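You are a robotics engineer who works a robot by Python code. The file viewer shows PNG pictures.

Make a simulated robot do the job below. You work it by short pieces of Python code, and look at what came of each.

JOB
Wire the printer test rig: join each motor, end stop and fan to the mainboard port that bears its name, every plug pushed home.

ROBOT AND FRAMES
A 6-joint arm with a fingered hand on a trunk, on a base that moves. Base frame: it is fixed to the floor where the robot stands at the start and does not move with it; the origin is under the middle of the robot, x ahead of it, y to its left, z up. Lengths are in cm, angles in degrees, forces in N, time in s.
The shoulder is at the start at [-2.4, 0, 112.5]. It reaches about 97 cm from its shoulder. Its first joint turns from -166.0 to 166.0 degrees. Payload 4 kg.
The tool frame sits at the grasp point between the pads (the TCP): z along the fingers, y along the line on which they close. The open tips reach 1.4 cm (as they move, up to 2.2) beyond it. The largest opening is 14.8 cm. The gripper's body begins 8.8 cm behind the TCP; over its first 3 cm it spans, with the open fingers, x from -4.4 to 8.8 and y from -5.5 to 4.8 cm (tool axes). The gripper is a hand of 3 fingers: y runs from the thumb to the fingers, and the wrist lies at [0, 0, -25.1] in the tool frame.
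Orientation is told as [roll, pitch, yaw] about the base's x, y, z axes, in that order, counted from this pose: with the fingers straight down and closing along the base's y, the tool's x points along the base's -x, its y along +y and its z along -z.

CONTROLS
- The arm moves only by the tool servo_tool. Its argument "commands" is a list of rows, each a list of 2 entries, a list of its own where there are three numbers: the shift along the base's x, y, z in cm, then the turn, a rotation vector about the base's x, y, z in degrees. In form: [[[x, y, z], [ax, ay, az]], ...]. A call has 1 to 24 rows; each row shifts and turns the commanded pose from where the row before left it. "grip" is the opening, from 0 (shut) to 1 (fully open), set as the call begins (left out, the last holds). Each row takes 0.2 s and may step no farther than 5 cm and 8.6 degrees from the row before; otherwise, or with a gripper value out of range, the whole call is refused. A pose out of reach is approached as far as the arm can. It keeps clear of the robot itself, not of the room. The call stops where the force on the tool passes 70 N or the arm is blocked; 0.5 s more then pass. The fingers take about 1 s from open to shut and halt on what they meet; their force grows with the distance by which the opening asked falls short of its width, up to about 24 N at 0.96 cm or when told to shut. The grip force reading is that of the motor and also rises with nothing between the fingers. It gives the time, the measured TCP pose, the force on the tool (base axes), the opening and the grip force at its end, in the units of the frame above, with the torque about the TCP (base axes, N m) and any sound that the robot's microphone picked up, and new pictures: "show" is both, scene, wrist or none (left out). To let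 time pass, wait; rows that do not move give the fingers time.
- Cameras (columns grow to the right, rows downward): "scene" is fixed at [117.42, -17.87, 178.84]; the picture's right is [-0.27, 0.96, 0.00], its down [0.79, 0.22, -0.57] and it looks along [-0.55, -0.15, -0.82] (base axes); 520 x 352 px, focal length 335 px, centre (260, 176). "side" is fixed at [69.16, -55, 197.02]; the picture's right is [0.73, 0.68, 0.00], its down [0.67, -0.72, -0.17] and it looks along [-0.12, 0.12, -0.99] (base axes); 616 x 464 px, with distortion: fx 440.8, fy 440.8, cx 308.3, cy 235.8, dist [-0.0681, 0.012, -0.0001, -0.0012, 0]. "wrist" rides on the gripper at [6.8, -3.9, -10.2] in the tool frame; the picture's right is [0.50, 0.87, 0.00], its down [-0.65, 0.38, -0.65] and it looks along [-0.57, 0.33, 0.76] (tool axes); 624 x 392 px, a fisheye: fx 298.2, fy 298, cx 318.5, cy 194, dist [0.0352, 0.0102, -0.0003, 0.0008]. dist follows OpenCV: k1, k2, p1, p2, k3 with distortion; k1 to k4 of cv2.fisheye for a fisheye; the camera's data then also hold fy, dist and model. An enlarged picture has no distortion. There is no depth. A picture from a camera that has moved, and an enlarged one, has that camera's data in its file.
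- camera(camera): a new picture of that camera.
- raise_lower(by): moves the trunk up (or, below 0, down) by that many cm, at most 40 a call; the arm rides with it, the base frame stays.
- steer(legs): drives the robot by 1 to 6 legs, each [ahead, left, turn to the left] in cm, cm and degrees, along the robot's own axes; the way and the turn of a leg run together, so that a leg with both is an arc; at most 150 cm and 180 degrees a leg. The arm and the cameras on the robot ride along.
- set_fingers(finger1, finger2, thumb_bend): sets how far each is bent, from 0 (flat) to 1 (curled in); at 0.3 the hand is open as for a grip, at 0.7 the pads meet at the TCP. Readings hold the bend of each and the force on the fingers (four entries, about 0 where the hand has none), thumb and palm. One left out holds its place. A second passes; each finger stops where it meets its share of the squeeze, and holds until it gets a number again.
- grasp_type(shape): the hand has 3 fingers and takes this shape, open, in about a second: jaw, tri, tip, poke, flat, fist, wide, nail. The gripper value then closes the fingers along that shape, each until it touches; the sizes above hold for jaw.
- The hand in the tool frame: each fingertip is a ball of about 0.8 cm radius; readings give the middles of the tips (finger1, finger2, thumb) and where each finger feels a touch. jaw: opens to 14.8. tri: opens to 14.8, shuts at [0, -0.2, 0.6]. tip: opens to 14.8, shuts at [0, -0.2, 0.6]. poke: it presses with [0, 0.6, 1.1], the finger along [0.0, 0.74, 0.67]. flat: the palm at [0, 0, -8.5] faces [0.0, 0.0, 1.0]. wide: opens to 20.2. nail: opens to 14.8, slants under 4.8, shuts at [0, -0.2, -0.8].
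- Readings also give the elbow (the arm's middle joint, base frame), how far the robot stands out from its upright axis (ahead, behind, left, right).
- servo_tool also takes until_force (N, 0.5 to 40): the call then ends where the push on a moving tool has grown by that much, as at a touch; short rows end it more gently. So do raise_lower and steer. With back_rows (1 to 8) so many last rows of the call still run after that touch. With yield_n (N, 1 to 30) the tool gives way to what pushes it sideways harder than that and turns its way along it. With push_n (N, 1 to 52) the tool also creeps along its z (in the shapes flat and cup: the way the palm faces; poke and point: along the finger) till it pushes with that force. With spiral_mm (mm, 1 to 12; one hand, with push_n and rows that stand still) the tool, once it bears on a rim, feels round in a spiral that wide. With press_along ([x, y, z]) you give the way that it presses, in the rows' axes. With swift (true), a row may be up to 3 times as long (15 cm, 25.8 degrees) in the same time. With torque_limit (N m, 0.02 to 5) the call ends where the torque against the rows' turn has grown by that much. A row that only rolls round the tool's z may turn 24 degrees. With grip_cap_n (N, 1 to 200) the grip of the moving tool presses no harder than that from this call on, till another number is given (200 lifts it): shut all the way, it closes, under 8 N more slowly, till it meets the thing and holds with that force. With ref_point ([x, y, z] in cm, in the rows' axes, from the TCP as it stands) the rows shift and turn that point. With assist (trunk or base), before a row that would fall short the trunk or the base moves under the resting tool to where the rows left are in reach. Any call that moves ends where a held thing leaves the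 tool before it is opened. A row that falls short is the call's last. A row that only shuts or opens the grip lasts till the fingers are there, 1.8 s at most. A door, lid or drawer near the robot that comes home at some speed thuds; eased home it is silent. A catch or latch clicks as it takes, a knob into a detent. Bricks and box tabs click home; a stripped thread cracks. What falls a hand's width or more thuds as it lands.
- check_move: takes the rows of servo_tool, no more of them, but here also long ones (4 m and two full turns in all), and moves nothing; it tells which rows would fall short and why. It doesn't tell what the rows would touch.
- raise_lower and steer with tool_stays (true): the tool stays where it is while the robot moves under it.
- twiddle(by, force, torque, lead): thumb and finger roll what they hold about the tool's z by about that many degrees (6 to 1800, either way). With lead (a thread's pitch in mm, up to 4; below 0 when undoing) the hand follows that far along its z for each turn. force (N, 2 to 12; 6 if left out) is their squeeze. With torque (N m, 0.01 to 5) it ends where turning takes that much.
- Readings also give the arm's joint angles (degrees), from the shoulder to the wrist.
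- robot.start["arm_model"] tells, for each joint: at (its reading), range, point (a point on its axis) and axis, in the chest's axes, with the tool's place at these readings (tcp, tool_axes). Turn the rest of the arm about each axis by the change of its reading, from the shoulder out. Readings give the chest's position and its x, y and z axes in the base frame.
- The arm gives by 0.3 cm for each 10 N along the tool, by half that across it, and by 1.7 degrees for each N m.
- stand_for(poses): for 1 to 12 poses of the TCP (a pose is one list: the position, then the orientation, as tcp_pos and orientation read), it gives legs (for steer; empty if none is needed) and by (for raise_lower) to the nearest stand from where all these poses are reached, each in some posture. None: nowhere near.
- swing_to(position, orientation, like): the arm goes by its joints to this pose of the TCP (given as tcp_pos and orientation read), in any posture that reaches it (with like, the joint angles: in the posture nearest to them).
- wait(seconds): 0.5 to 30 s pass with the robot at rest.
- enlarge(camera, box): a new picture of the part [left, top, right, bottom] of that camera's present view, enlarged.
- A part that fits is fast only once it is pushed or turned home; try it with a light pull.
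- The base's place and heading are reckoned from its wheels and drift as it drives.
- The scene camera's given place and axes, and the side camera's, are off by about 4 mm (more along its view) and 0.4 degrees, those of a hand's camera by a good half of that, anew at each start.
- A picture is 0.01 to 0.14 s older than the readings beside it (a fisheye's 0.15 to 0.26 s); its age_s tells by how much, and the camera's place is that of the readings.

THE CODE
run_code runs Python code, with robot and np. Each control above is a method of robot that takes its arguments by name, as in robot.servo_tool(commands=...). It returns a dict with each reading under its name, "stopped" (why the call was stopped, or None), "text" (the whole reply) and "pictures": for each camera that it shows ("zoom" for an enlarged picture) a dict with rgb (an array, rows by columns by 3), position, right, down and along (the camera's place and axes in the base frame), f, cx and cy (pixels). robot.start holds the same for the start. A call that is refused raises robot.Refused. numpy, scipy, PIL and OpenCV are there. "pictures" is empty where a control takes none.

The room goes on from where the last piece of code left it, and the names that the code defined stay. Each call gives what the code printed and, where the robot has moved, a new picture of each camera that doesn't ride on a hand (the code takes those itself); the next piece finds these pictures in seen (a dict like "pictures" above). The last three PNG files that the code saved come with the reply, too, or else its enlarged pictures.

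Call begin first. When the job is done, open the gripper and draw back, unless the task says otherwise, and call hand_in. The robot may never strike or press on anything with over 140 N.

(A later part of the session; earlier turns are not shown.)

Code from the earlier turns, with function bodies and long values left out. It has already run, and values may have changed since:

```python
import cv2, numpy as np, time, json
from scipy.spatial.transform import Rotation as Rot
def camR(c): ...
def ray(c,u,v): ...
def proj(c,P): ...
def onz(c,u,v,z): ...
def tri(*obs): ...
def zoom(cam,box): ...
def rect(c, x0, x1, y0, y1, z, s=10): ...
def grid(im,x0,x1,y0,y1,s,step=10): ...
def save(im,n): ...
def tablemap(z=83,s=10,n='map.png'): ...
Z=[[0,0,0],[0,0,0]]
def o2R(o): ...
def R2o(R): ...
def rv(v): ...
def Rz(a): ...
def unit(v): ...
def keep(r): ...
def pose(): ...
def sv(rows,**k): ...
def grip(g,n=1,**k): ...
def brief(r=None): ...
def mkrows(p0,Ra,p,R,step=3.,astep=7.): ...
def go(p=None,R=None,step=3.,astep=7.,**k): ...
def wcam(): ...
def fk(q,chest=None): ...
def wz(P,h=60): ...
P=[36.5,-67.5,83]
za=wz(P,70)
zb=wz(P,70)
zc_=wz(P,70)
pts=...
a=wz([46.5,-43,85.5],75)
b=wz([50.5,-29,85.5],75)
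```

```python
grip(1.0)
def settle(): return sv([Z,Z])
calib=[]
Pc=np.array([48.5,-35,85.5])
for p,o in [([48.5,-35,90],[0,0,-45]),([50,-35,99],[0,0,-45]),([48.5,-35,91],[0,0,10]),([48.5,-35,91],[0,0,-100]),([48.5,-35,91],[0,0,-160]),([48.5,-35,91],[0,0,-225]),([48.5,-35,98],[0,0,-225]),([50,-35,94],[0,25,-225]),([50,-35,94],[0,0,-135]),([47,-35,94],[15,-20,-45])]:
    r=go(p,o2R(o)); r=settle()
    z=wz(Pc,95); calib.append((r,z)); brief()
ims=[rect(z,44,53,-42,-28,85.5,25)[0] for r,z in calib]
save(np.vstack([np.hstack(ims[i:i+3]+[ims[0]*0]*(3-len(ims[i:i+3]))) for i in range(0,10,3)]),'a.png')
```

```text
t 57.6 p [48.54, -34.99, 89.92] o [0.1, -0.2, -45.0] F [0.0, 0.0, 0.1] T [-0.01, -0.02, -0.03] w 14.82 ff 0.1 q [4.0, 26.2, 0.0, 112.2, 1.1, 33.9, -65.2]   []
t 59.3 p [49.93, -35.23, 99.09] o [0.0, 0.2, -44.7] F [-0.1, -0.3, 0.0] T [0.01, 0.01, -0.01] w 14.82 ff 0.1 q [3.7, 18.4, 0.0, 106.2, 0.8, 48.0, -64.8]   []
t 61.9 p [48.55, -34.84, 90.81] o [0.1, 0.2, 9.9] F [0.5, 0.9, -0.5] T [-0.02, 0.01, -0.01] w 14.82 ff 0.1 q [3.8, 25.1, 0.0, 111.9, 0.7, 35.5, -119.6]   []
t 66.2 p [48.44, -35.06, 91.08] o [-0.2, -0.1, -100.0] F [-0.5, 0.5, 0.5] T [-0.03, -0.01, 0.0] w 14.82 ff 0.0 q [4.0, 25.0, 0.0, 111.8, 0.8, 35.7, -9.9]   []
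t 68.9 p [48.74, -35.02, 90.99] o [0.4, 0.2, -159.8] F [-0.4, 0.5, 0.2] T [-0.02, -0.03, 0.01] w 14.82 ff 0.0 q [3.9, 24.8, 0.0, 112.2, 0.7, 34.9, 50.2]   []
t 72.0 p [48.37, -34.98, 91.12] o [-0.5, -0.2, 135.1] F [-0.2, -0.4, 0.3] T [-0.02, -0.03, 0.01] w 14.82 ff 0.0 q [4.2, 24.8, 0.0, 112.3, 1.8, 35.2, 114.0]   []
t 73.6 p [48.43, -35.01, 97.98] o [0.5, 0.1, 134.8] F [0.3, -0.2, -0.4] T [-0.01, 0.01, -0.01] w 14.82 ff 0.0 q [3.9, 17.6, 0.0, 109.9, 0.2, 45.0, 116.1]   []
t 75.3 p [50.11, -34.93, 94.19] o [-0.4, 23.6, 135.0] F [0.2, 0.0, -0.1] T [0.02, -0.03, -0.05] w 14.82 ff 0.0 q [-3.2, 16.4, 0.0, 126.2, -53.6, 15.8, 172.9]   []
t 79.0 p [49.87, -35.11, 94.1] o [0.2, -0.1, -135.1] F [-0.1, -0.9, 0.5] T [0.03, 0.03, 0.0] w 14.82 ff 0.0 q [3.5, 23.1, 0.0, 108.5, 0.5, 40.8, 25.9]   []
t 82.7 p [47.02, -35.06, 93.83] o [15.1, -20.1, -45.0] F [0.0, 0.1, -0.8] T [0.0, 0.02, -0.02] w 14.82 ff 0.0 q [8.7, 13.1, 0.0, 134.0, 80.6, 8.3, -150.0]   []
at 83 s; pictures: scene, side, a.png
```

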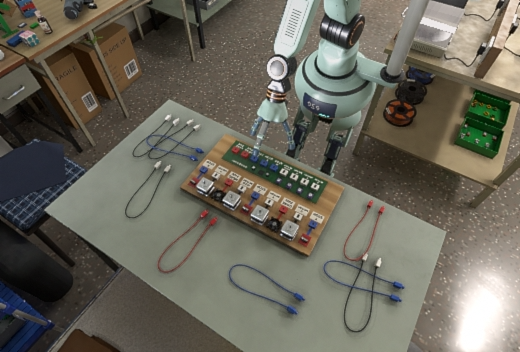

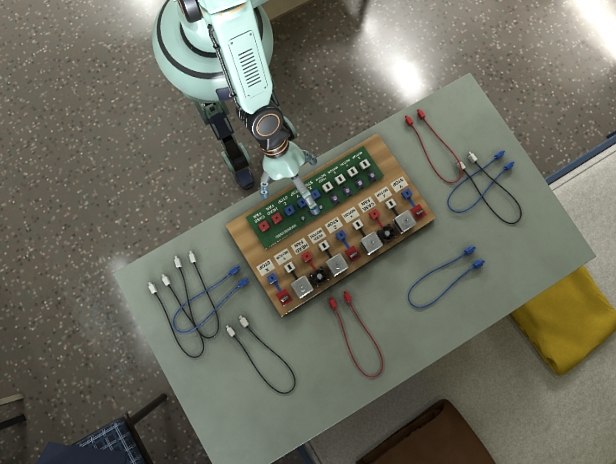

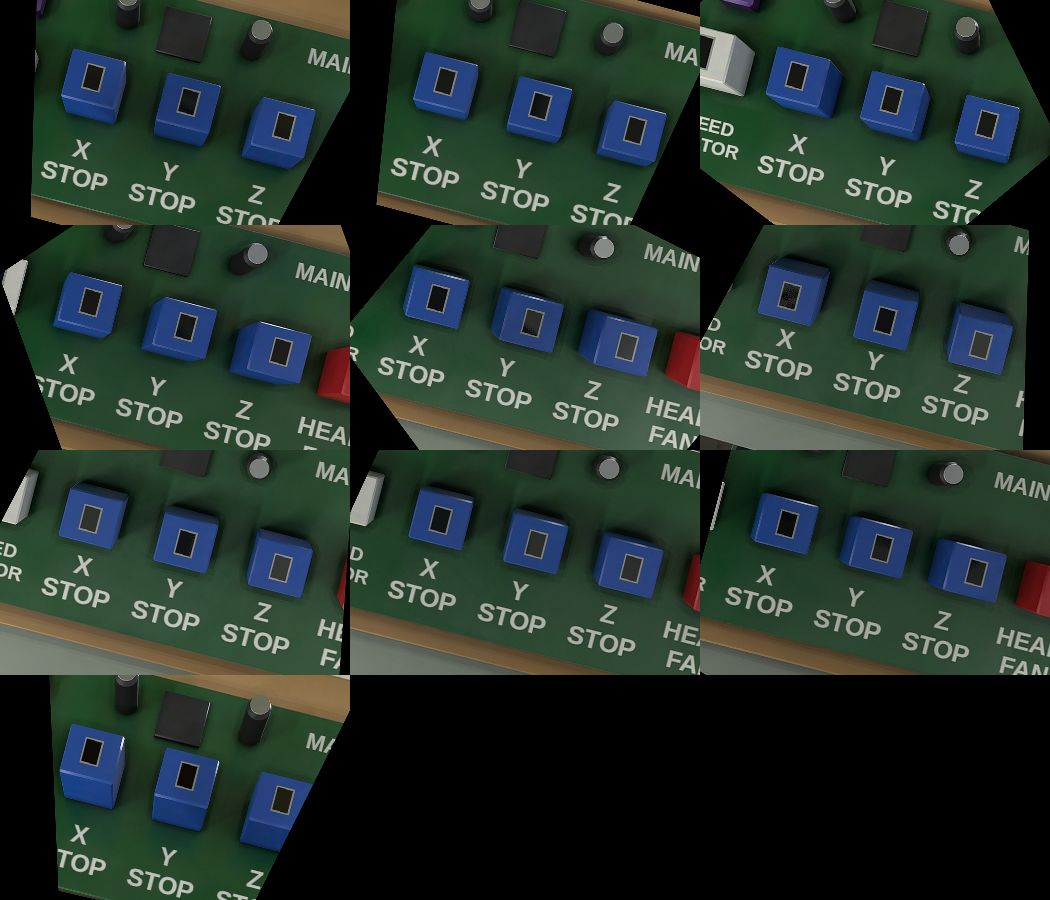

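```python
from scipy.optimize import least_squares
from scipy import ndimage as ndi
BYAW=-14.2
def plane_img(c,P,e1,e2,h1,h2,s):
    a=np.arange(-h1,h1+1e-6,1/s); b=np.arange(-h2,h2+1e-6,1/s)
    A,B=np.meshgrid(a,b,indexing='ij')
    uv=proj(c,np.array(P)+A.reshape(-1,1)*e1+B.reshape(-1,1)*e2).reshape(*A.shape,2).astype(np.float32)
    return cv2.remap(np.ascontiguousarray(c['rgb']),uv[...,0],uv[...,1],cv2.INTER_LINEAR),a,b
SLOT={'b':(0.88,0.62),'r':(0.66,0.62),'w':(1.4,0.62)}
def find_slot(c,P,kind,rng=0.9,yaw=None,s=60):
    yaw=BYAW if yaw is None else yaw
    n=Rz(yaw)[:,0];t=Rz(yaw)[:,1]; L,W=SLOT[kind]
    im,a,b=plane_img(c,P,n,t,rng+L/2+0.25,rng+W/2+0.25,s)
    g=im.astype(np.float32); g={'b':g[...,0],'r':g[...,1],'w':g[...,1]}[kind]
    m=0.25 if kind!='w' else 0.22
    ta=np.arange(-int((L/2+m)*s),int((L/2+m)*s)+1)/s; tb=np.arange(-int((W/2+m)*s),int((W/2+m)*s)+1)/s
    A,B=np.meshgrid(ta,tb,indexing='ij'); d=np.maximum(abs(A)-L/2,abs(B)-W/2)
    T=np.where(d<0,0.15,np.where(d<0.07,0.7,{'b':0.25,'r':0.22,'w':1.0}[kind])).astype(np.float32); T=cv2.GaussianBlur(T,(0,0),1.2)
    M=cv2.matchTemplate(g,T,cv2.TM_CCOEFF_NORMED); i,j=np.unravel_index(M.argmax(),M.shape)
    di=dj=0
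    if 0<i<M.shape[0]-1 and 0<j<M.shape[1]-1:
        di=0.5*(M[i-1,j]-M[i+1,j])/(M[i-1,j]-2*M[i,j]+M[i+1,j]); dj=0.5*(M[i,j-1]-M[i,j+1])/(M[i,j-1]-2*M[i,j]+M[i,j+1])
    Q=np.array(P)+n*(a[0]+(i+di+T.shape[0]//2)/s)+t*(b[0]+(j+dj+T.shape[1]//2)/s)
    return Q,float(M.max())
P3=np.array([[49.9,-31.7,85.5],[48.95,-35.5,85.5],[48,-39.3,85.5]])
obs=[]
for k,(r,z) in enumerate(calib):
    o=[]
    for j,P in enumerate(P3):
        Q,sc=find_slot(z,P,'b'); o.append((Q[:2].round(2).tolist(),round(sc,2)))
        if sc>0.5: obs.append((k,j,proj(z,Q)[0]))
    print(o)
def adj(c,x):
    Rc=camR(c).T  # columns: cam axes
    d=dict(c); d['position']=np.array(c['position'])+Rc@x[:3]; R2=Rc@rv(x[3:6])
    d['right'],d['down'],d['along']=R2[:,0],R2[:,1],R2[:,2]; return d
def res(x):
    P=x[6:].reshape(3,3)
    out=[(proj(adj(calib[k][1],x),P[j])[0]-uv)/calib[k][1]['f']*np.linalg.norm(P[j]-calib[k][1]['position'])/0.02 for k,j,uv in obs]
    return np.r_[np.concatenate(out),x[:3]/0.25,x[3:6]/0.25]
s=least_squares(res,np.r_[np.zeros(6),P3.ravel()]); print(s.x[:6],s.x[6:].reshape(3,3)); print((s.fun[:-6]*0.02).reshape(-1,2).T)
print(np.sqrt(np.diag(np.linalg.inv(s.jac.T@s.jac))))
HE=s.x[:6].copy()
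```

```text
[([49.92, -31.71], 0.9), ([48.94, -35.52], 0.9), ([47.96, -39.34], 0.88)]
[([49.76, -31.8], 0.91), ([48.78, -35.59], 0.92), ([47.8, -39.38], 0.92)]
[([49.98, -31.85], 0.9), ([49.01, -35.65], 0.89), ([48.04, -39.46], 0.88)]
[([49.93, -31.61], 0.87), ([48.93, -35.41], 0.88), ([47.94, -39.22], 0.89)]
[([50.07, -31.49], 0.89), ([49.1, -35.28], 0.84), ([48.13, -39.06], 0.84)]
[([50.17, -31.56], 0.85), ([49.19, -35.39], 0.87), ([48.21, -39.22], 0.81)]
[([50.27, -31.6], 0.88), ([49.28, -35.4], 0.9), ([48.3, -39.21], 0.82)]
[([50.22, -31.6], 0.88), ([49.25, -35.42], 0.83), ([48.28, -39.24], 0.85)]
[([50.05, -31.47], 0.9), ([49.08, -35.26], 0.89), ([48.11, -39.03], 0.9)]
[([49.95, -31.65], 0.9), ([48.98, -35.46], 0.89), ([48.01, -39.29], 0.88)]
[-0.08  0.08  0.07 -0.43  0.57 -0.08] [[ 50.01 -31.68  85.75]
 [ 49.06 -35.46  85.75]
 [ 48.11 -39.23  85.75]]
[[ 0.01  0.01  0.    0.08  0.07  0.06  0.02  0.02  0.03  0.03  0.03  0.02  0.01  0.02  0.01  0.03  0.02  0.02 -0.01 -0.01 -0.01 -0.   -0.   -0.01 -0.08 -0.08
  -0.09 -0.09 -0.06 -0.05]
 [-0.   -0.   -0.    0.02  0.02  0.02  0.03  0.03  0.03 -0.04 -0.03 -0.02  0.03  0.04  0.05 -0.03 -0.02 -0.02 -0.01 -0.01 -0.02 -0.03 -0.04 -0.04  0.03  0.04
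   0.05 -0.01 -0.02 -0.03]]
[0.03 0.03 0.05 0.09 0.1  0.09 0.01 0.01 0.03 0.01 0.01 0.03 0.01 0.02 0.03]
at 83 s; pictures: none, as the robot has not moved
```

```python
def wcam(): return adj(robot.camera(camera='wrist')['pictures']['wrist'],HE)
def wz(P,h=60,c=None):
    c=c or wcam(); u,v=proj(c,[P])[0]
    u=np.clip(u,h,624-h); v=np.clip(v,h,392-h)
    return adj(zoom('wrist',[u-h,v-h,u+h,v+h]),HE)
BYAW=-14.1; nB=Rz(BYAW)[:,0]; tB=Rz(BYAW)[:,1]
O=np.array([50.01,-31.68,85.75])  # mainboard X STOP
MB=['XM','YM','ZM','FM','XS','YS','ZS','HF','CF']; DV=['YS','ZM','CF','XM','ZS','FM','HF','YM','XS']
KIND={'M':'w','S':'b','F':'r'}
SOCK={}
for i,nm in enumerate(MB): SOCK['m'+nm]=O+tB*3.9*(4-i)
D0=np.array([62.1,-34.7,85.4])
for i,nm in enumerate(DV): SOCK['d'+nm]=D0+tB*5.2*(4-i)
sobs={k:[] for k in SOCK}
def survey(keys,p,o):
    go(p,o2R(o)); settle(); c=wcam()
    for k in keys:
        z=wz(SOCK[k],45,c); Q,sc=find_slot(z,SOCK[k],KIND[k[2]],rng=1.1)
        if sc>0.7: sobs[k].append((z,*proj(z,Q)[0]))
        print(k,Q-SOCK[k],round(sc,2),end='; ')
    print()
survey(['mZS','mHF','mCF'],[46,-43,92],[0,0,-45])
survey(['dHF','dYM','dXS'],[58,-50,93],[0,0,-45])
survey(['dXM','dZS','dFM'],[62,-35,93],[0,0,-45])
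survey(['dYS','dZM','dCF'],[65,-20,93],[0,0,-45])
survey(['mXM','mYM','mZM','mFM'],[52,-22,93],[0,0,-45])
survey(['mXM','mYM','mZM','mFM'],[52,-22,93],[0,0,-225])
survey(['dYS','dZM','dCF'],[65,-20,93],[0,0,-225])
survey(['dXM','dZS','dFM'],[62,-35,93],[0,0,-225])
survey(['dHF','dYM','dXS'],[58,-50,93],[0,0,-225])
survey(['mZS','mHF','mCF'],[46,-43,92],[0,0,-225])
for k,v in sobs.items():
    if len(v)>1:
        p,e=tri(*v); print(k,p,e,'board',np.array([(p-O)@nB,(p-O)@tB]))
```

```text
mZS [0.08 0.09 0.  ] 0.91; mHF [0.06 0.08 0.  ] 0.89; mCF [0.06 0.08 0.  ] 0.89; 
dHF [-0.33 -0.22  0.  ] 0.93; dYM [-0.32 -0.13  0.  ] 0.92; dXS [-0.29 -0.02  0.  ] 0.95; 
dXM [-0.18 -0.27  0.  ] 0.93; dZS [-0.15 -0.18  0.  ] 0.95; dFM [-0.15 -0.08  0.  ] 0.92; 
dYS [ 0.08 -0.26  0.  ] 0.95; dZM [ 0.08 -0.19  0.  ] 0.92; dCF [ 0.13 -0.11  0.  ] 0.92; 
mXM [ 0.26 -0.06  0.  ] 0.94; mYM [ 0.25 -0.06  0.  ] 0.94; mZM [ 0.26 -0.06  0.  ] 0.94; mFM [ 0.25 -0.05  0.  ] 0.93; 
mXM [ 0.05 -0.04  0.  ] 0.94; mYM [ 0.05 -0.04  0.  ] 0.93; mZM [ 0.05 -0.03  0.  ] 0.93; mFM [ 0.06 -0.03  0.  ] 0.94; 
dYS [ 0.28 -0.35  0.  ] 0.93; dZM [ 0.3  -0.27  0.  ] 0.92; dCF [ 0.31 -0.18  0.  ] 0.85; 
dXM [ 0.21 -0.08  0.  ] 0.93; dZS [0.22 0.01 0.  ] 0.94; dFM [0.24 0.08 0.  ] 0.93; 
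dHF [-0.01 -0.2   0.  ] 0.9; dYM [ 0.02 -0.1   0.  ] 0.92; dXS [0.04 0.01 0.  ] 0.89; 
mZS [-0.04  0.    0.  ] 0.87; mHF [-0.04  0.01  0.  ] 0.87; mCF [-0.03  0.02  0.  ] 0.84; 
mXM [ 53.93 -16.67  85.98] [0.02, 0.02] board [ 0.15 15.51]
mYM [ 52.99 -20.4   85.98] [0.01, 0.01] board [ 0.15 11.66]
mZM [ 52.06 -24.13  85.98] [0.01, 0.01] board [0.15 7.82]
mFM [ 51.13 -27.87  85.96] [0.01, 0.01] board [0.16 3.97]
mZS [ 48.11 -39.22  85.84] [0.05, 0.05] board [-0.   -7.78]
mHF [ 47.17 -42.98  85.84] [0.04, 0.04] board [ -0.   -11.66]
mCF [ 46.22 -46.74  85.83] [0.03, 0.03] board [ -0.   -15.53]
dYS [ 67.38 -14.76  85.15] [0.01, 0.01] board [12.72 20.64]
dZM [ 66.1  -19.79  85.14] [0.01, 0.01] board [12.71 15.45]
dCF [ 64.85 -24.82  85.17] [0.01, 0.01] board [12.72 10.27]
dXM [ 63.43 -29.73  85.02] [0.14, 0.14] board [12.54  5.16]
dZS [ 62.14 -34.78  85.03] [0.14, 0.14] board [12.52 -0.06]
dFM [ 60.84 -39.85  85.  ] [0.12, 0.12] board [12.5  -5.28]
dHF [ 59.43 -44.9   85.04] [0.05, 0.05] board [ 12.36 -10.53]
dYM [ 58.15 -49.94  85.03] [0.06, 0.06] board [ 12.35 -15.73]
dXS [ 56.88 -54.98  85.04] [0.06, 0.06] board [ 12.34 -20.92]
at 108 s; pictures: scene, side, 182_zoom.png, 183_zoom.png, 184_zoom.png
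```

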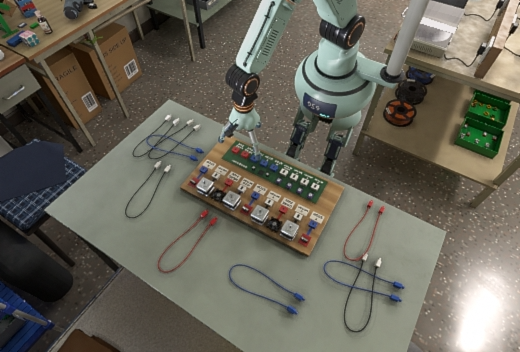

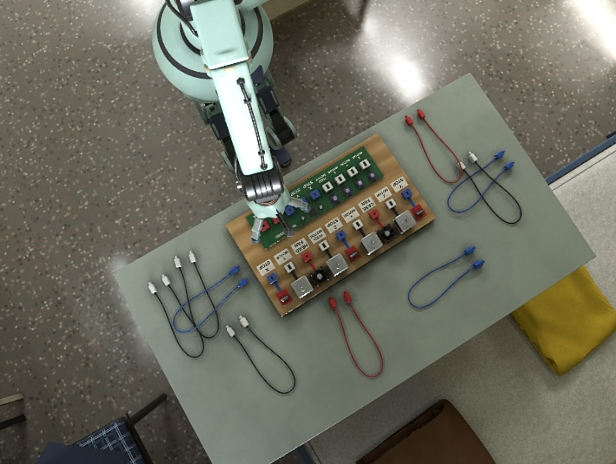

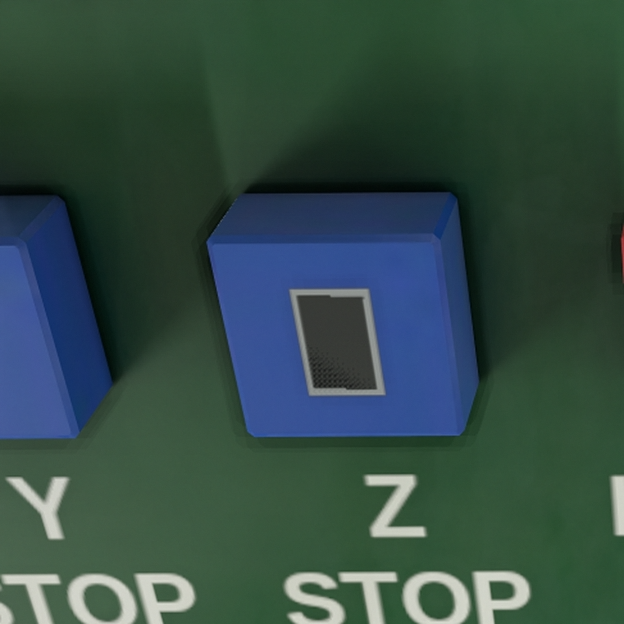

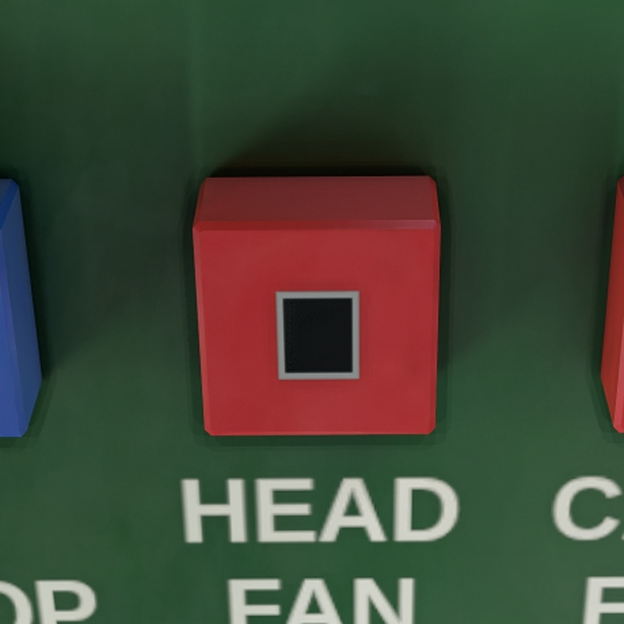

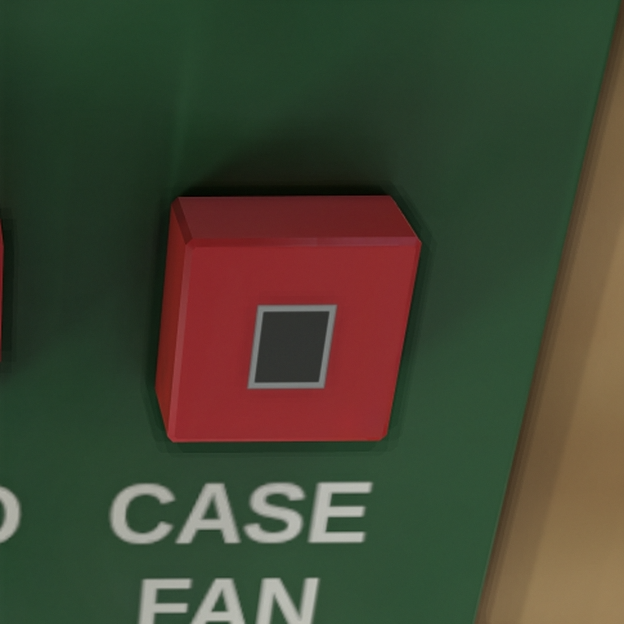

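```python
for k in SOCK:
    if len(sobs[k])>1: SOCK[k]=tri(*sobs[k])[0]
from scipy.spatial import ConvexHull
def chbox(x0,x1,hy,hz,c):
    V=[]
    for x,sx in ((x0,-1),(x1,1)):
        for sy in (-1,1):
            for sz in (-1,1):
                V+=[[x,sy*(hy-c),sz*(hz-c)],[x-sx*c,sy*hy,sz*(hz-c)],[x-sx*c,sy*(hy-c),sz*hz]]
    return np.array(V)
# plug frame: x along the axis to the tongue, origin at the body's centre, y narrow, z wide
def plug_parts(d):
    L,W,H,c,l,w,h,c2=d
    return [chbox(-L/2,L/2,W/2,H/2,c),chbox(L/2-c2,L/2+l,w/2,h/2,c2)]
def sil_samples(c,p,R,d,step=4):
    parts=plug_parts(d); uvs=[proj(c,p+V@R.T) for V in parts]; hs=[ConvexHull(u) for u in uvs]
    out=[]
    for k in (0,1):
        idx=hs[k].vertices; eq=hs[1-k].equations
        for a,b in zip(idx,np.roll(idx,-1)):
            A,B=uvs[k][a],uvs[k][b]; ln=np.linalg.norm(B-A)
            if ln<3: continue
            n=np.array([(B-A)[1],-(B-A)[0]])/ln; m=max(1,int(ln/step))
            for t in (np.arange(m)+0.5)/m:
                q=A+t*(B-A)
                if (eq[:,:2]@q+eq[:,2]).max()<2: continue
                out.append((k,a,b,t,q,n))
    return out
def plugness(rgb,kind):
    g=cv2.GaussianBlur(rgb.astype(np.float32),(0,0),0.8); R,G,B=g[...,0],g[...,1],g[...,2]; S=R+G+B+15
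    if kind=='r': return np.clip(((R-G)/S-0.05)/0.3,0,1)
    if kind=='b': return np.clip(((B-G)/S-0.10)/0.10,0,1)
    return g.mean(2)/60
def fit_plug(cams,p,R,d,kind,free_d=False,rngs=(20,12,8,5,4),prior=None,masks=None,verbose=False):
    p=np.array(p,float);R=np.array(R);d=np.array(d,float)
    Fs=[plugness(c['rgb'],kind) for c in cams]
    for rg in rngs:
        data=[]
        for ci,(c,F) in enumerate(zip(cams,Fs)):
            ppc=c['f']/np.linalg.norm(p-c['position'])
            S_=sil_samples(c,p,R,d,max(2,ppc/20)); q=np.array([s[4] for s in S_]); n=np.array([s[5] for s in S_])
            rr=max(3,rg*ppc/80); ts=np.arange(-rr,rr+.01,0.5)
            X=q[:,None]+ts[None,:,None]*n[:,None]
            f=lambda X:ndi.map_coordinates(F,[X[...,1],X[...,0]],order=1,mode='nearest')
            gr=f(X-1.2*n[:,None])-f(X+1.2*n[:,None])
            sc=gr*np.exp(-0.5*(ts/rr)**2)
            j=sc.argmax(1); I=np.arange(len(q)); g=gr[I,j]
            wg=np.where(abs(ts[None]-ts[j][:,None])<=1.5,np.clip(gr,0,None)**2,0)+1e-9
            tj=(wg*ts).sum(1)/wg.sum(1); T=q+tj[:,None]*n
            ok=(g>0.15)&(T[:,0]>2)&(T[:,1]>2)&(T[:,0]<F.shape[1]-3)&(T[:,1]<F.shape[0]-3)
            if masks is not None and masks[ci] is not None:
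                ok&=ndi.map_coordinates(masks[ci].astype(np.float32),[T[:,1],T[:,0]],order=0,mode='nearest')<0.5
            ii=np.where(ok)[0]
            data.append((c,np.array([S_[i][:4] for i in ii]).reshape(-1,4),T[ii],n[ii],ppc,len(q)))
        def unpack(x): return p+x[:3],rv(x[3:6]*30)@R,(d+x[6:14] if free_d else d)
        def res(x):
            pp,RR,dd=unpack(x); parts=plug_parts(dd); V=np.vstack(parts); out=[]
            for ci,(c,S_,T,n,ppc,_) in enumerate(data):
                if len(S_)==0: continue
                uv=proj(c,pp+V@RR.T); a=(S_[:,0]*24+S_[:,1]).astype(int); b=(S_[:,0]*24+S_[:,2]).astype(int)
                q=uv[a]+(uv[b]-uv[a])*S_[:,3:4]
                if free_d and ci>0: q=q+x[14+2*(ci-1):14+2*ci]*ppc
                e=((q-T)*n).sum(1)/ppc/0.02; s0=max(1,rg/4)
                out.append(np.sign(e)*s0*np.sqrt(np.log1p((e/s0)**2)))
            if prior is not None: out.append(np.array(prior(pp,RR)))
            if free_d: out.append(x[14:]/0.01)
            out.append(x*0.3)
            return np.concatenate(out)
        s=least_squares(res,np.zeros(6+((8+2*(len(cams)-1)) if free_d else 0)),max_nfev=25); p,R,d=unpack(s.x)
    q=dict(n=[(len(x[1]),x[5]) for x in data],rms=round(float(np.sqrt(np.mean(s.fun**2))*0.02),3))
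    return p,R,d,q
def draw_plug(c,p,R,d,im=None,col=(0,255,0)):
    im=c['rgb'].copy() if im is None else im
    for V in plug_parts(d):
        uv=proj(c,p+V@R.T); h=ConvexHull(uv).vertices
        cv2.polylines(im,[(uv[h]*16).astype(np.int32)],True,col,1,cv2.LINE_AA,4)
    return im
def flatR(az,wide_up=True):
    R=Rz(az); return R if wide_up else R@rv([90,0,0])
cams=[adj(z,HE) for z in (za,zb,zc_)]
ims=[c['rgb'].copy() for c in cams]
for p0 in ([37.85,-65.3,82.4],[35.95,-68.95,82.4]):
    p,R,d,q=fit_plug(cams,p0,flatR(152),[2.4,1.3,1.9,0.2,0.9,0.6,1.2,0.12],'w',free_d=True,rngs=(20,15,12,8,5,4,4))
    print(p,Rot.from_matrix(R).as_euler('xyz',degrees=True),d,q)
    for c,im in zip(cams,ims): draw_plug(c,p,R,d,im)
save(np.hstack(ims),'a.png')
```

```text
[ 37.83 -65.38  82.74] [ -0.19   2.97 152.2 ] [2.16 1.19 1.62 0.15 0.78 0.5  1.32 0.1 ] {'n': [(163, 163), (155, 173), (149, 168)], 'rms': 0.01}
[ 35.98 -68.92  82.79] [ -0.37   2.62 153.11] [2.2  1.2  1.61 0.16 0.8  0.51 1.27 0.09] {'n': [(166, 166), (170, 170), (149, 162)], 'rms': 0.009}
at 108 s; pictures: a.png
```

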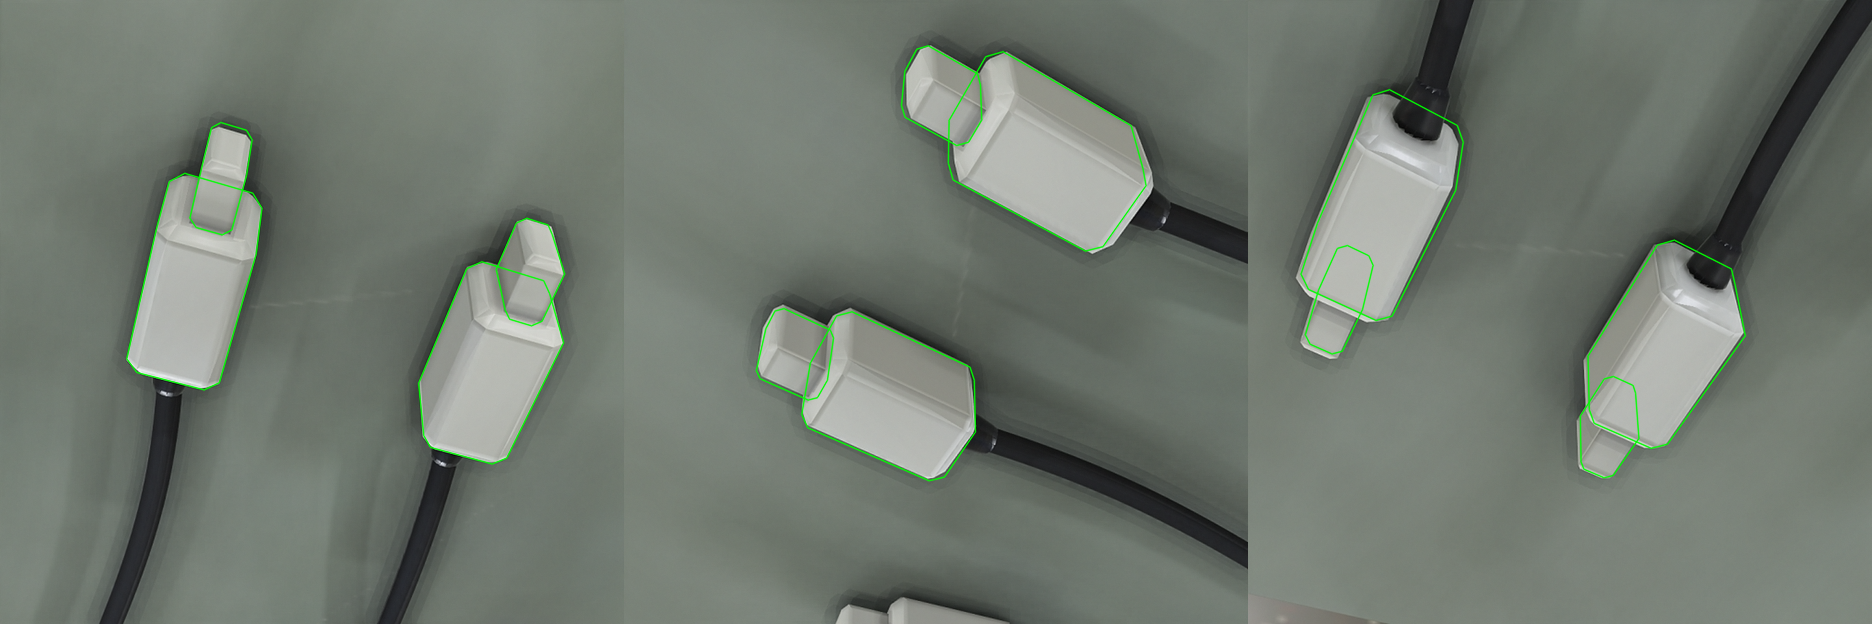

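```python
DIM={'w':np.array([2.2,1.2,1.6,0.15,0.8,0.5,1.3,0.1])}
go([45,-38,105],o2R([0,0,-135])); go([38,-25,108],o2R([0,0,-90]))
zoom('side',[160,285,240,365]); zoom('side',[435,145,525,225]); zoom('scene',[125,108,205,168])
```

```text
at 113 s; pictures: scene, side, 188_zoom.png, 189_zoom.png, 190_zoom.png
```

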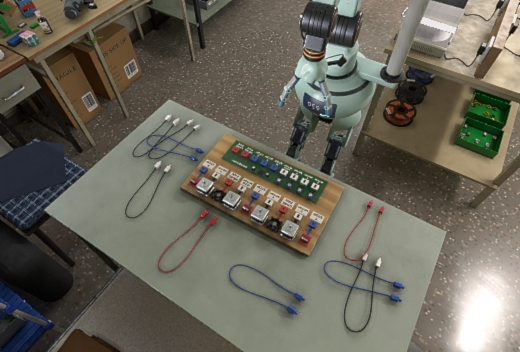

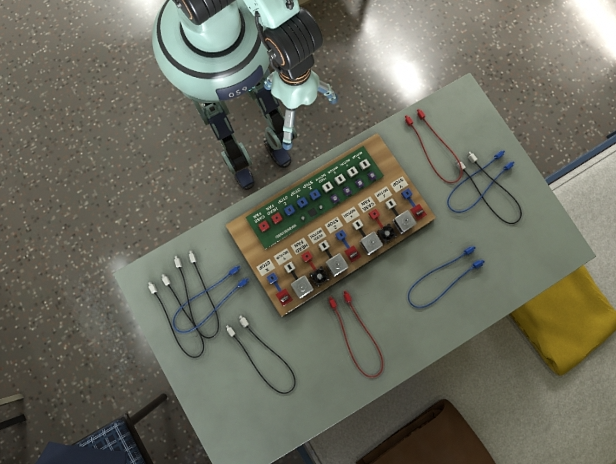

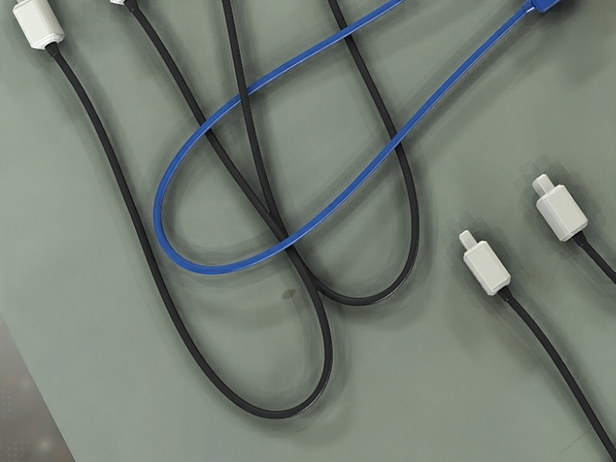

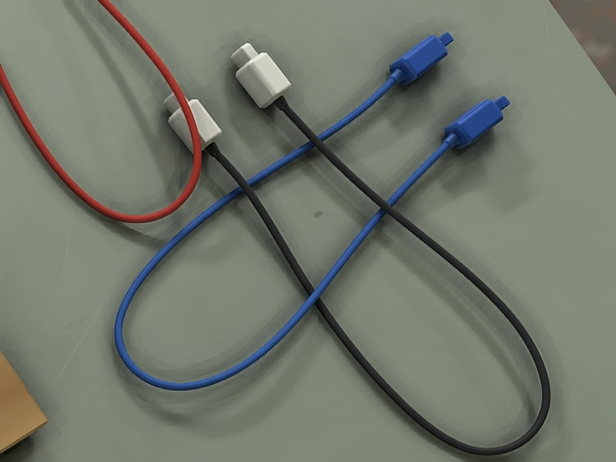

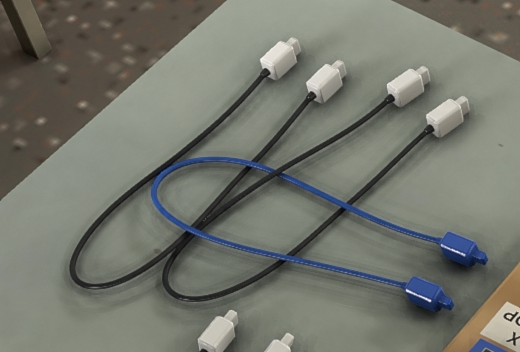

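```python
r=keep(robot.steer(legs=[[4,-27,0]])); print(r['robot x, y, heading'],r['stands out'],r['chest position'])
go([47,-61,100],o2R([0,0,-90])); go([49.5,-61,91],o2R([0,0,-60])); settle(); brief()
P=[50,-60.5,82.7]
za=wz(P,70)
go([49.5,-61,91],o2R([0,0,-150])); settle(); zb=wz(P,70)
go([49.5,-61,91],o2R([0,0,30])); settle(); zc_=wz(P,70); brief()
save(np.hstack([za['rgb'],zb['rgb'],zc_['rgb']]),'a.png')
```

```text
[3.69, -47.22, -15.3] [38.1, 27.8, 35.9, 26.0] [-1.38, -45.96, 112.97]
t 119.6 p [49.54, -61.05, 90.75] o [0.1, 0.0, -59.8] F [1.0, 0.2, -0.8] T [0.01, 0.01, -0.03] w 14.82 ff 0.1 q [1.4, 29.0, 0.0, 104.2, 0.7, 39.1, -47.5]   []
t 129.7 p [49.43, -61.05, 91.2] o [0.1, 0.0, 30.0] F [0.2, -0.2, -0.1] T [-0.01, -0.01, -0.01] w 14.82 ff 0.1 q [1.4, 28.8, 0.0, 104.0, 0.4, 39.7, -137.0]   []
at 130 s; pictures: scene, side, a.png
```

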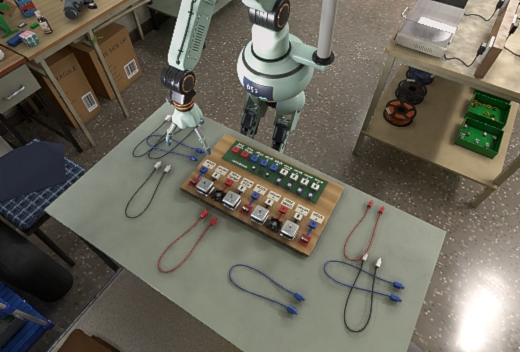

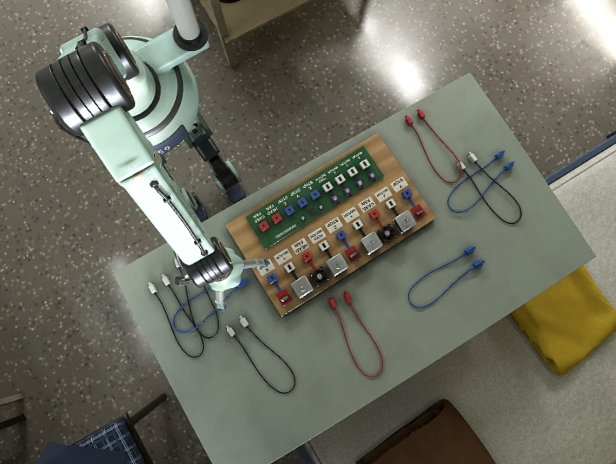

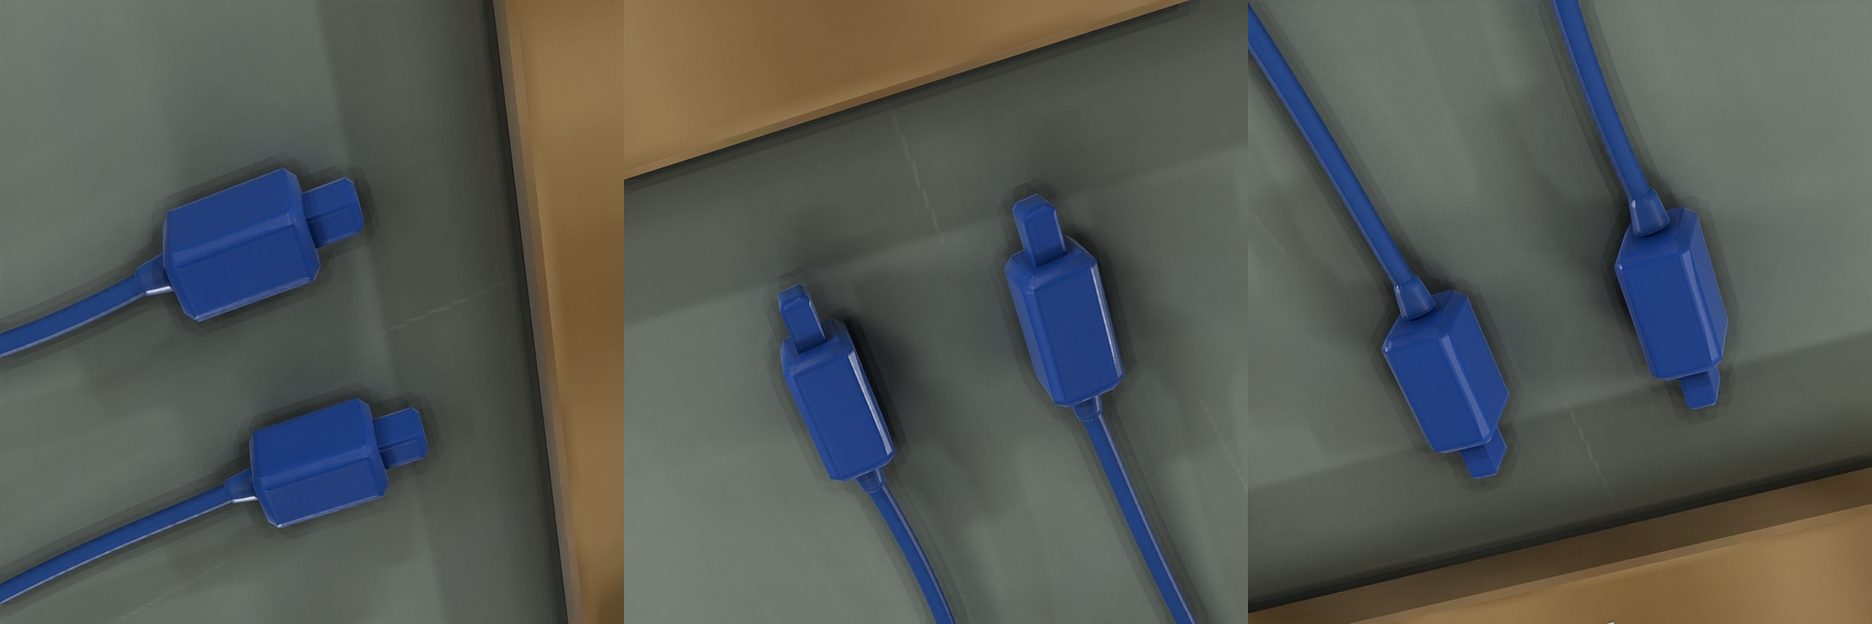

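```python
cams=[za,zb,zc_]; ims=[c['rgb'].copy() for c in cams]; BP=[]
for ob in ([(za,242,245),(zb,1064-624,320),(zc_,1445-1248,370)],[(za,318,463),(zb,836-624,400),(zc_,1671-1248,295)]):
    p0,e=tri(*ob); print(p0,e)
    p,R,d,q=fit_plug(cams,p0,flatR(83),[2.2,1.2,1.6,0.15,0.8,0.5,0.8,0.1],'b',free_d=True,rngs=(20,15,12,8,5,4,4))
    print(p,Rot.from_matrix(R).as_euler('xyz',degrees=True),d,q); BP.append((p,R))
    for c,im in zip(cams,ims): draw_plug(c,p,R,d,im)
save(np.hstack(ims),'a.png')
go([49.5,-61,96],o2R([0,0,-30]))
for b in [0.5,0.6,0.63,0.66]:
    r=keep(robot.set_fingers(finger1=b,finger2=b,thumb_bend=b)); print(b,r['bend'],r['fingertips'],r['gripper_width'])
for b in [0.7,0.75,0.8]:
    r=keep(robot.set_fingers(finger1=0.5,finger2=0.5,thumb_bend=b)); print(b,r['bend'],r['fingertips'],r['gripper_width'])
r=keep(robot.set_fingers(thumb_bend=0.5))
r=keep(robot.set_fingers(finger1=0.75,finger2=0.75)); print(r['text'])
```

```text
[ 50.97 -61.17  81.34] [2.36, 1.05, 1.49]
[ 49.48 -60.63  82.74] [-27.02 -11.94  15.99] [5.55 4.34 2.36 0.52 0.3  3.53 3.69 1.49] {'n': [(29, 404), (65, 393), (45, 385)], 'rms': 0.018}
[ 48.94 -60.51  85.5 ] [1.51, 0.95, 1.45]
[ 50.4  -59.61  81.62] [-94.53   2.38  60.  ] [ 8.51  5.91  3.47 -0.45  2.32  0.29 -1.19  0.16] {'n': [(28, 682), (3, 748), (3, 591)], 'rms': 0.017}
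0.5 [0.44, 0.42, 0.38] [[4.77, 2.76, 0.92], [-5.04, 2.87, 0.9], [0.0, -5.99, 0.88]] 8.55
0.6 [0.6, 0.6, 0.6] [[2.33, 1.47, 0.68], [-2.28, 1.45, 0.64], [0.06, -2.73, 0.62]] 3.14
0.63 [0.63, 0.63, 0.64] [[1.75, 1.13, 0.63], [-1.77, 1.1, 0.63], [-0.01, -2.11, 0.62]] 2.13
0.66 [0.66, 0.66, 0.66] [[1.25, 0.79, 0.62], [-1.26, 0.77, 0.62], [0.06, -1.6, 0.66]] 1.19
0.7 [0.5, 0.5, 0.7] [[3.82, 2.17, 0.62], [-3.73, 2.17, 0.58], [-0.03, -0.83, 0.63]] 3.36
0.75 [0.5, 0.5, 0.75] [[3.82, 2.17, 0.62], [-3.93, 2.22, 0.65], [-0.01, 0.17, -0.03]] 2.91
0.8 [0.5, 0.5, 0.84] [[3.82, 2.17, 0.62], [-3.93, 2.22, 0.65], [0.02, 1.0, -0.89]] 2.82
clock: 142.0
tcp_pos: [49.55, -61.02, 95.92]
orientation: [-0.3, -0.1, -29.7]
contact_force: [0.4, 0.2, -0.2]
mean force: [-0.08, -0.01, -0.18]
wrist_torque: [0.0, -0.02, 0.04]
gripper_width: 3.28
finger_force: 0.0
shape: fingers
bend: [0.72, 0.71, 0.5]
finger forces: [0.0, 0.0, 0.0, 0.1, 0.0, 0.0]
fingertips: [[0.56, 0.22, 0.17], [-0.75, 0.28, 0.24], [0.01, -4.45, 0.59]]
joint angles: [1.1, 24.0, 0.0, 102.6, -0.2, 45.7, -76.5]
elbow: [23.24, -52.84, 142.38]
trunk travel left (down, up): [-27.5, 4.2]
robot x, y, heading: [3.69, -47.24, -15.3]
stands out: [53.4, 27.8, 35.9, 26.0]
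chest position: [-1.36, -45.96, 112.97]
chest axes: [[0.9558, -0.2627, -0.1322], [0.265, 0.9643, 0.0], [0.1275, -0.035, 0.9912]]
at 142 s; pictures: scene, side, a.png
```

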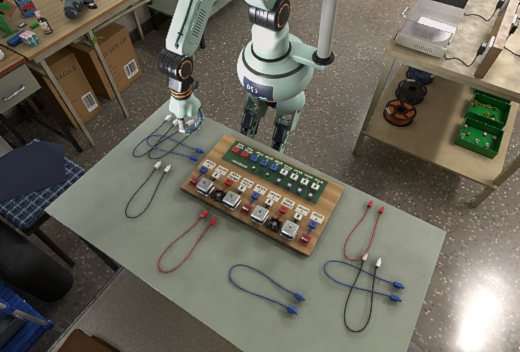

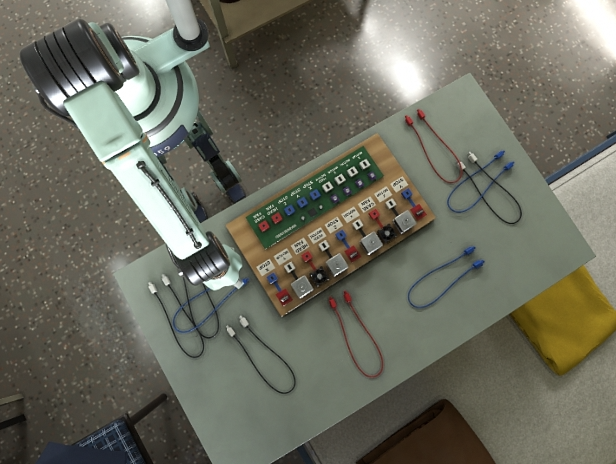

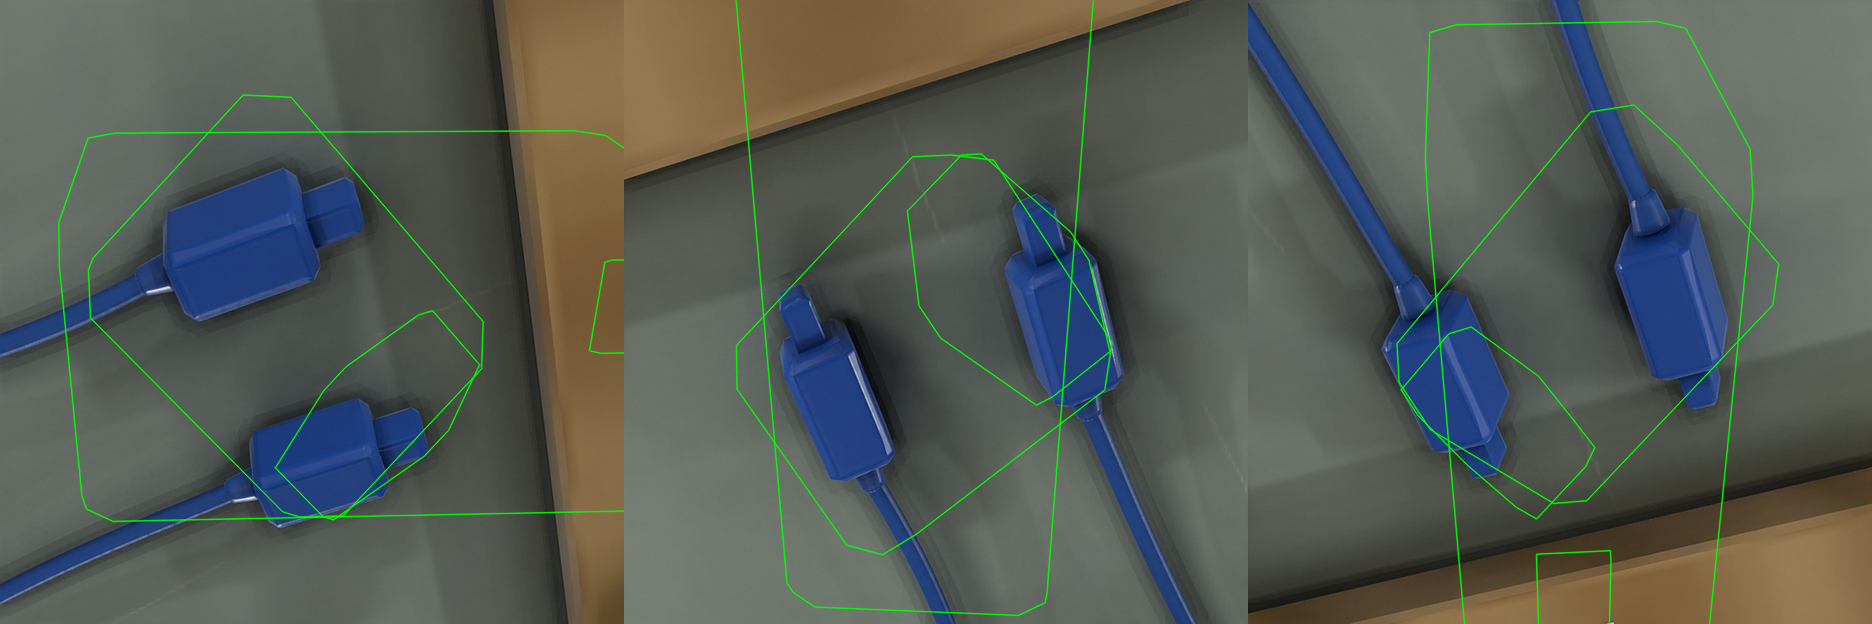

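```python
ims=[c['rgb'].copy() for c in cams]; BP=[]
for ob in ([(za,242,245),(zb,1064-624,320),(zc_,1671-1248,295)],[(za,318,463),(zb,836-624,400),(zc_,1445-1248,370)]):
    p0,e=tri(*ob); print(p0,e)
    p,R,d,q=fit_plug(cams,p0,flatR(83),[2.2,1.2,1.6,0.15,0.8,0.5,0.8,0.1],'b',free_d=True,rngs=(20,15,12,8,5,4,4))
    print(p,Rot.from_matrix(R).as_euler('xyz',degrees=True),d,q); BP.append((p,R))
    for c,im in zip(cams,ims): draw_plug(c,p,R,d,im)
save(np.hstack(ims),'a.png')
```

```text
[ 49.57 -60.82  81.53] [1.07, 2.47, 1.59]
[ 49.75 -60.75  81.56] [10.37 13.2  82.86] [ 1.91  1.31  1.64 -0.04  0.8   0.5   0.8   0.1 ] {'n': [(0, 191), (0, 174), (2, 172)], 'rms': 0.0}
[ 50.15 -60.78  85.55] [0.41, 1.83, 1.62]
[ 50.47 -60.83  82.47] [  9.24 -18.62  78.02] [-0.64 -1.75  9.11  1.28 -0.85 -2.37 -5.36 -0.7 ] {'n': [(13, 554), (46, 568), (14, 460)], 'rms': 0.013}
at 142 s; pictures: a.png
```

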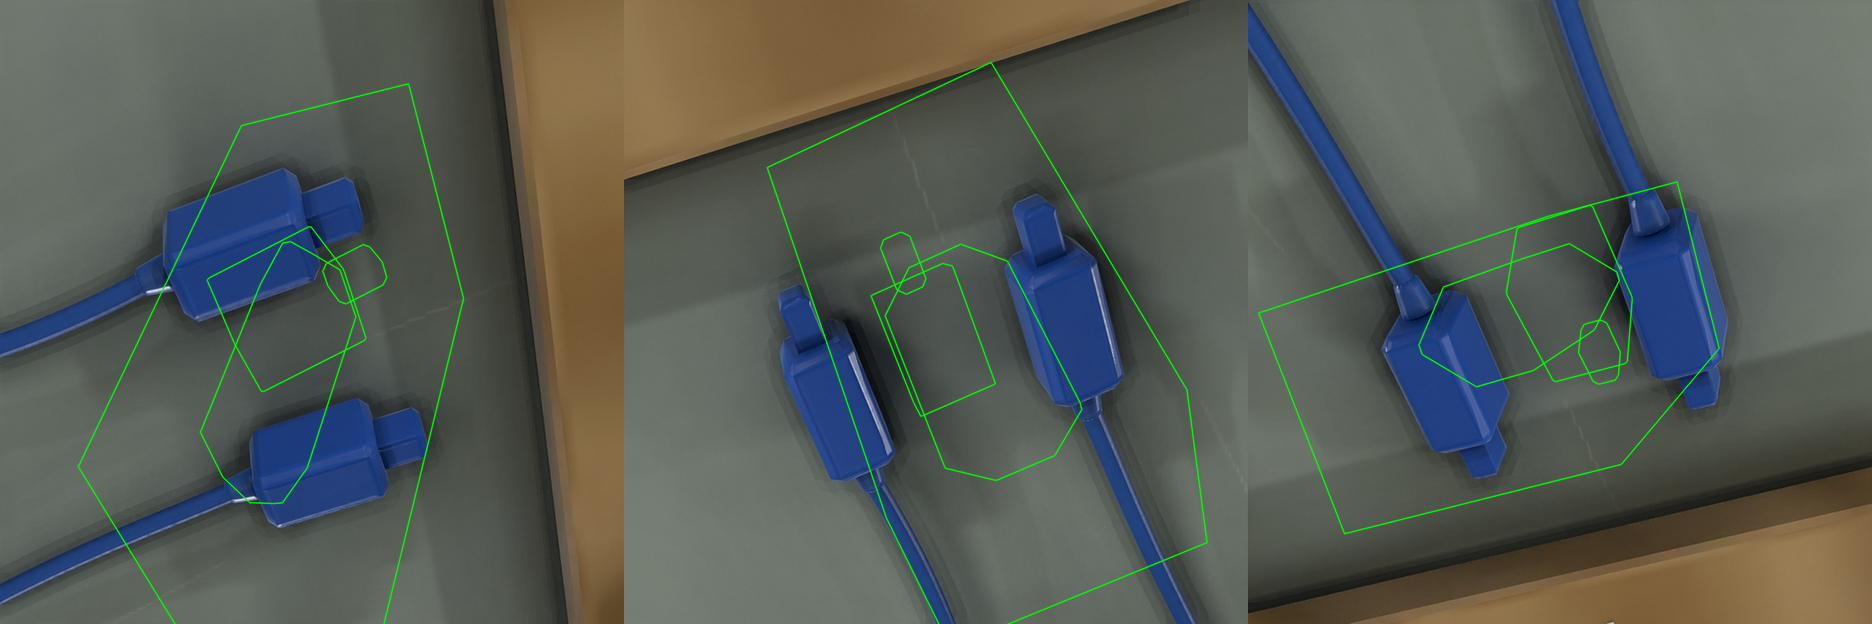

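```python
ims=[c['rgb'].copy() for c in cams]; BP=[]
for uv in ((242,245),(318,463)):
    p0=onz(za,*uv,82.8); print(p0)
    d0=[2.2,1.2,1.6,0.15,0.8,0.5,0.8,0.1]
    p,R,d,q=fit_plug(cams,p0,flatR(83),d0,'b',rngs=(30,20,15))
    p,R,d,q=fit_plug(cams,p,R,d0,'b',free_d=True,rngs=(15,12,8,5,4,4))
    print(p,Rot.from_matrix(R).as_euler('xyz',degrees=True),d,q); BP.append((p,R))
    for c,im in zip(cams,ims): draw_plug(c,p,R,d,im)
save(np.hstack(ims),'a.png')
```

```text
[ 48.08 -60.64  82.8 ]
[ 47.99 -60.62  83.09] [13.43 -0.3  79.89] [2.16 1.05 1.72 0.16 0.8  0.59 0.75 0.11] {'n': [(179, 186), (111, 162), (128, 163)], 'rms': 0.012}
[ 52.02 -61.38  82.8 ]
[ 51.86 -61.3   83.09] [ 3.76 -0.48 79.2 ] [2.18 1.23 1.6  0.18 0.78 0.62 0.81 0.1 ] {'n': [(163, 171), (98, 176), (129, 166)], 'rms': 0.012}
at 142 s; pictures: a.png
```

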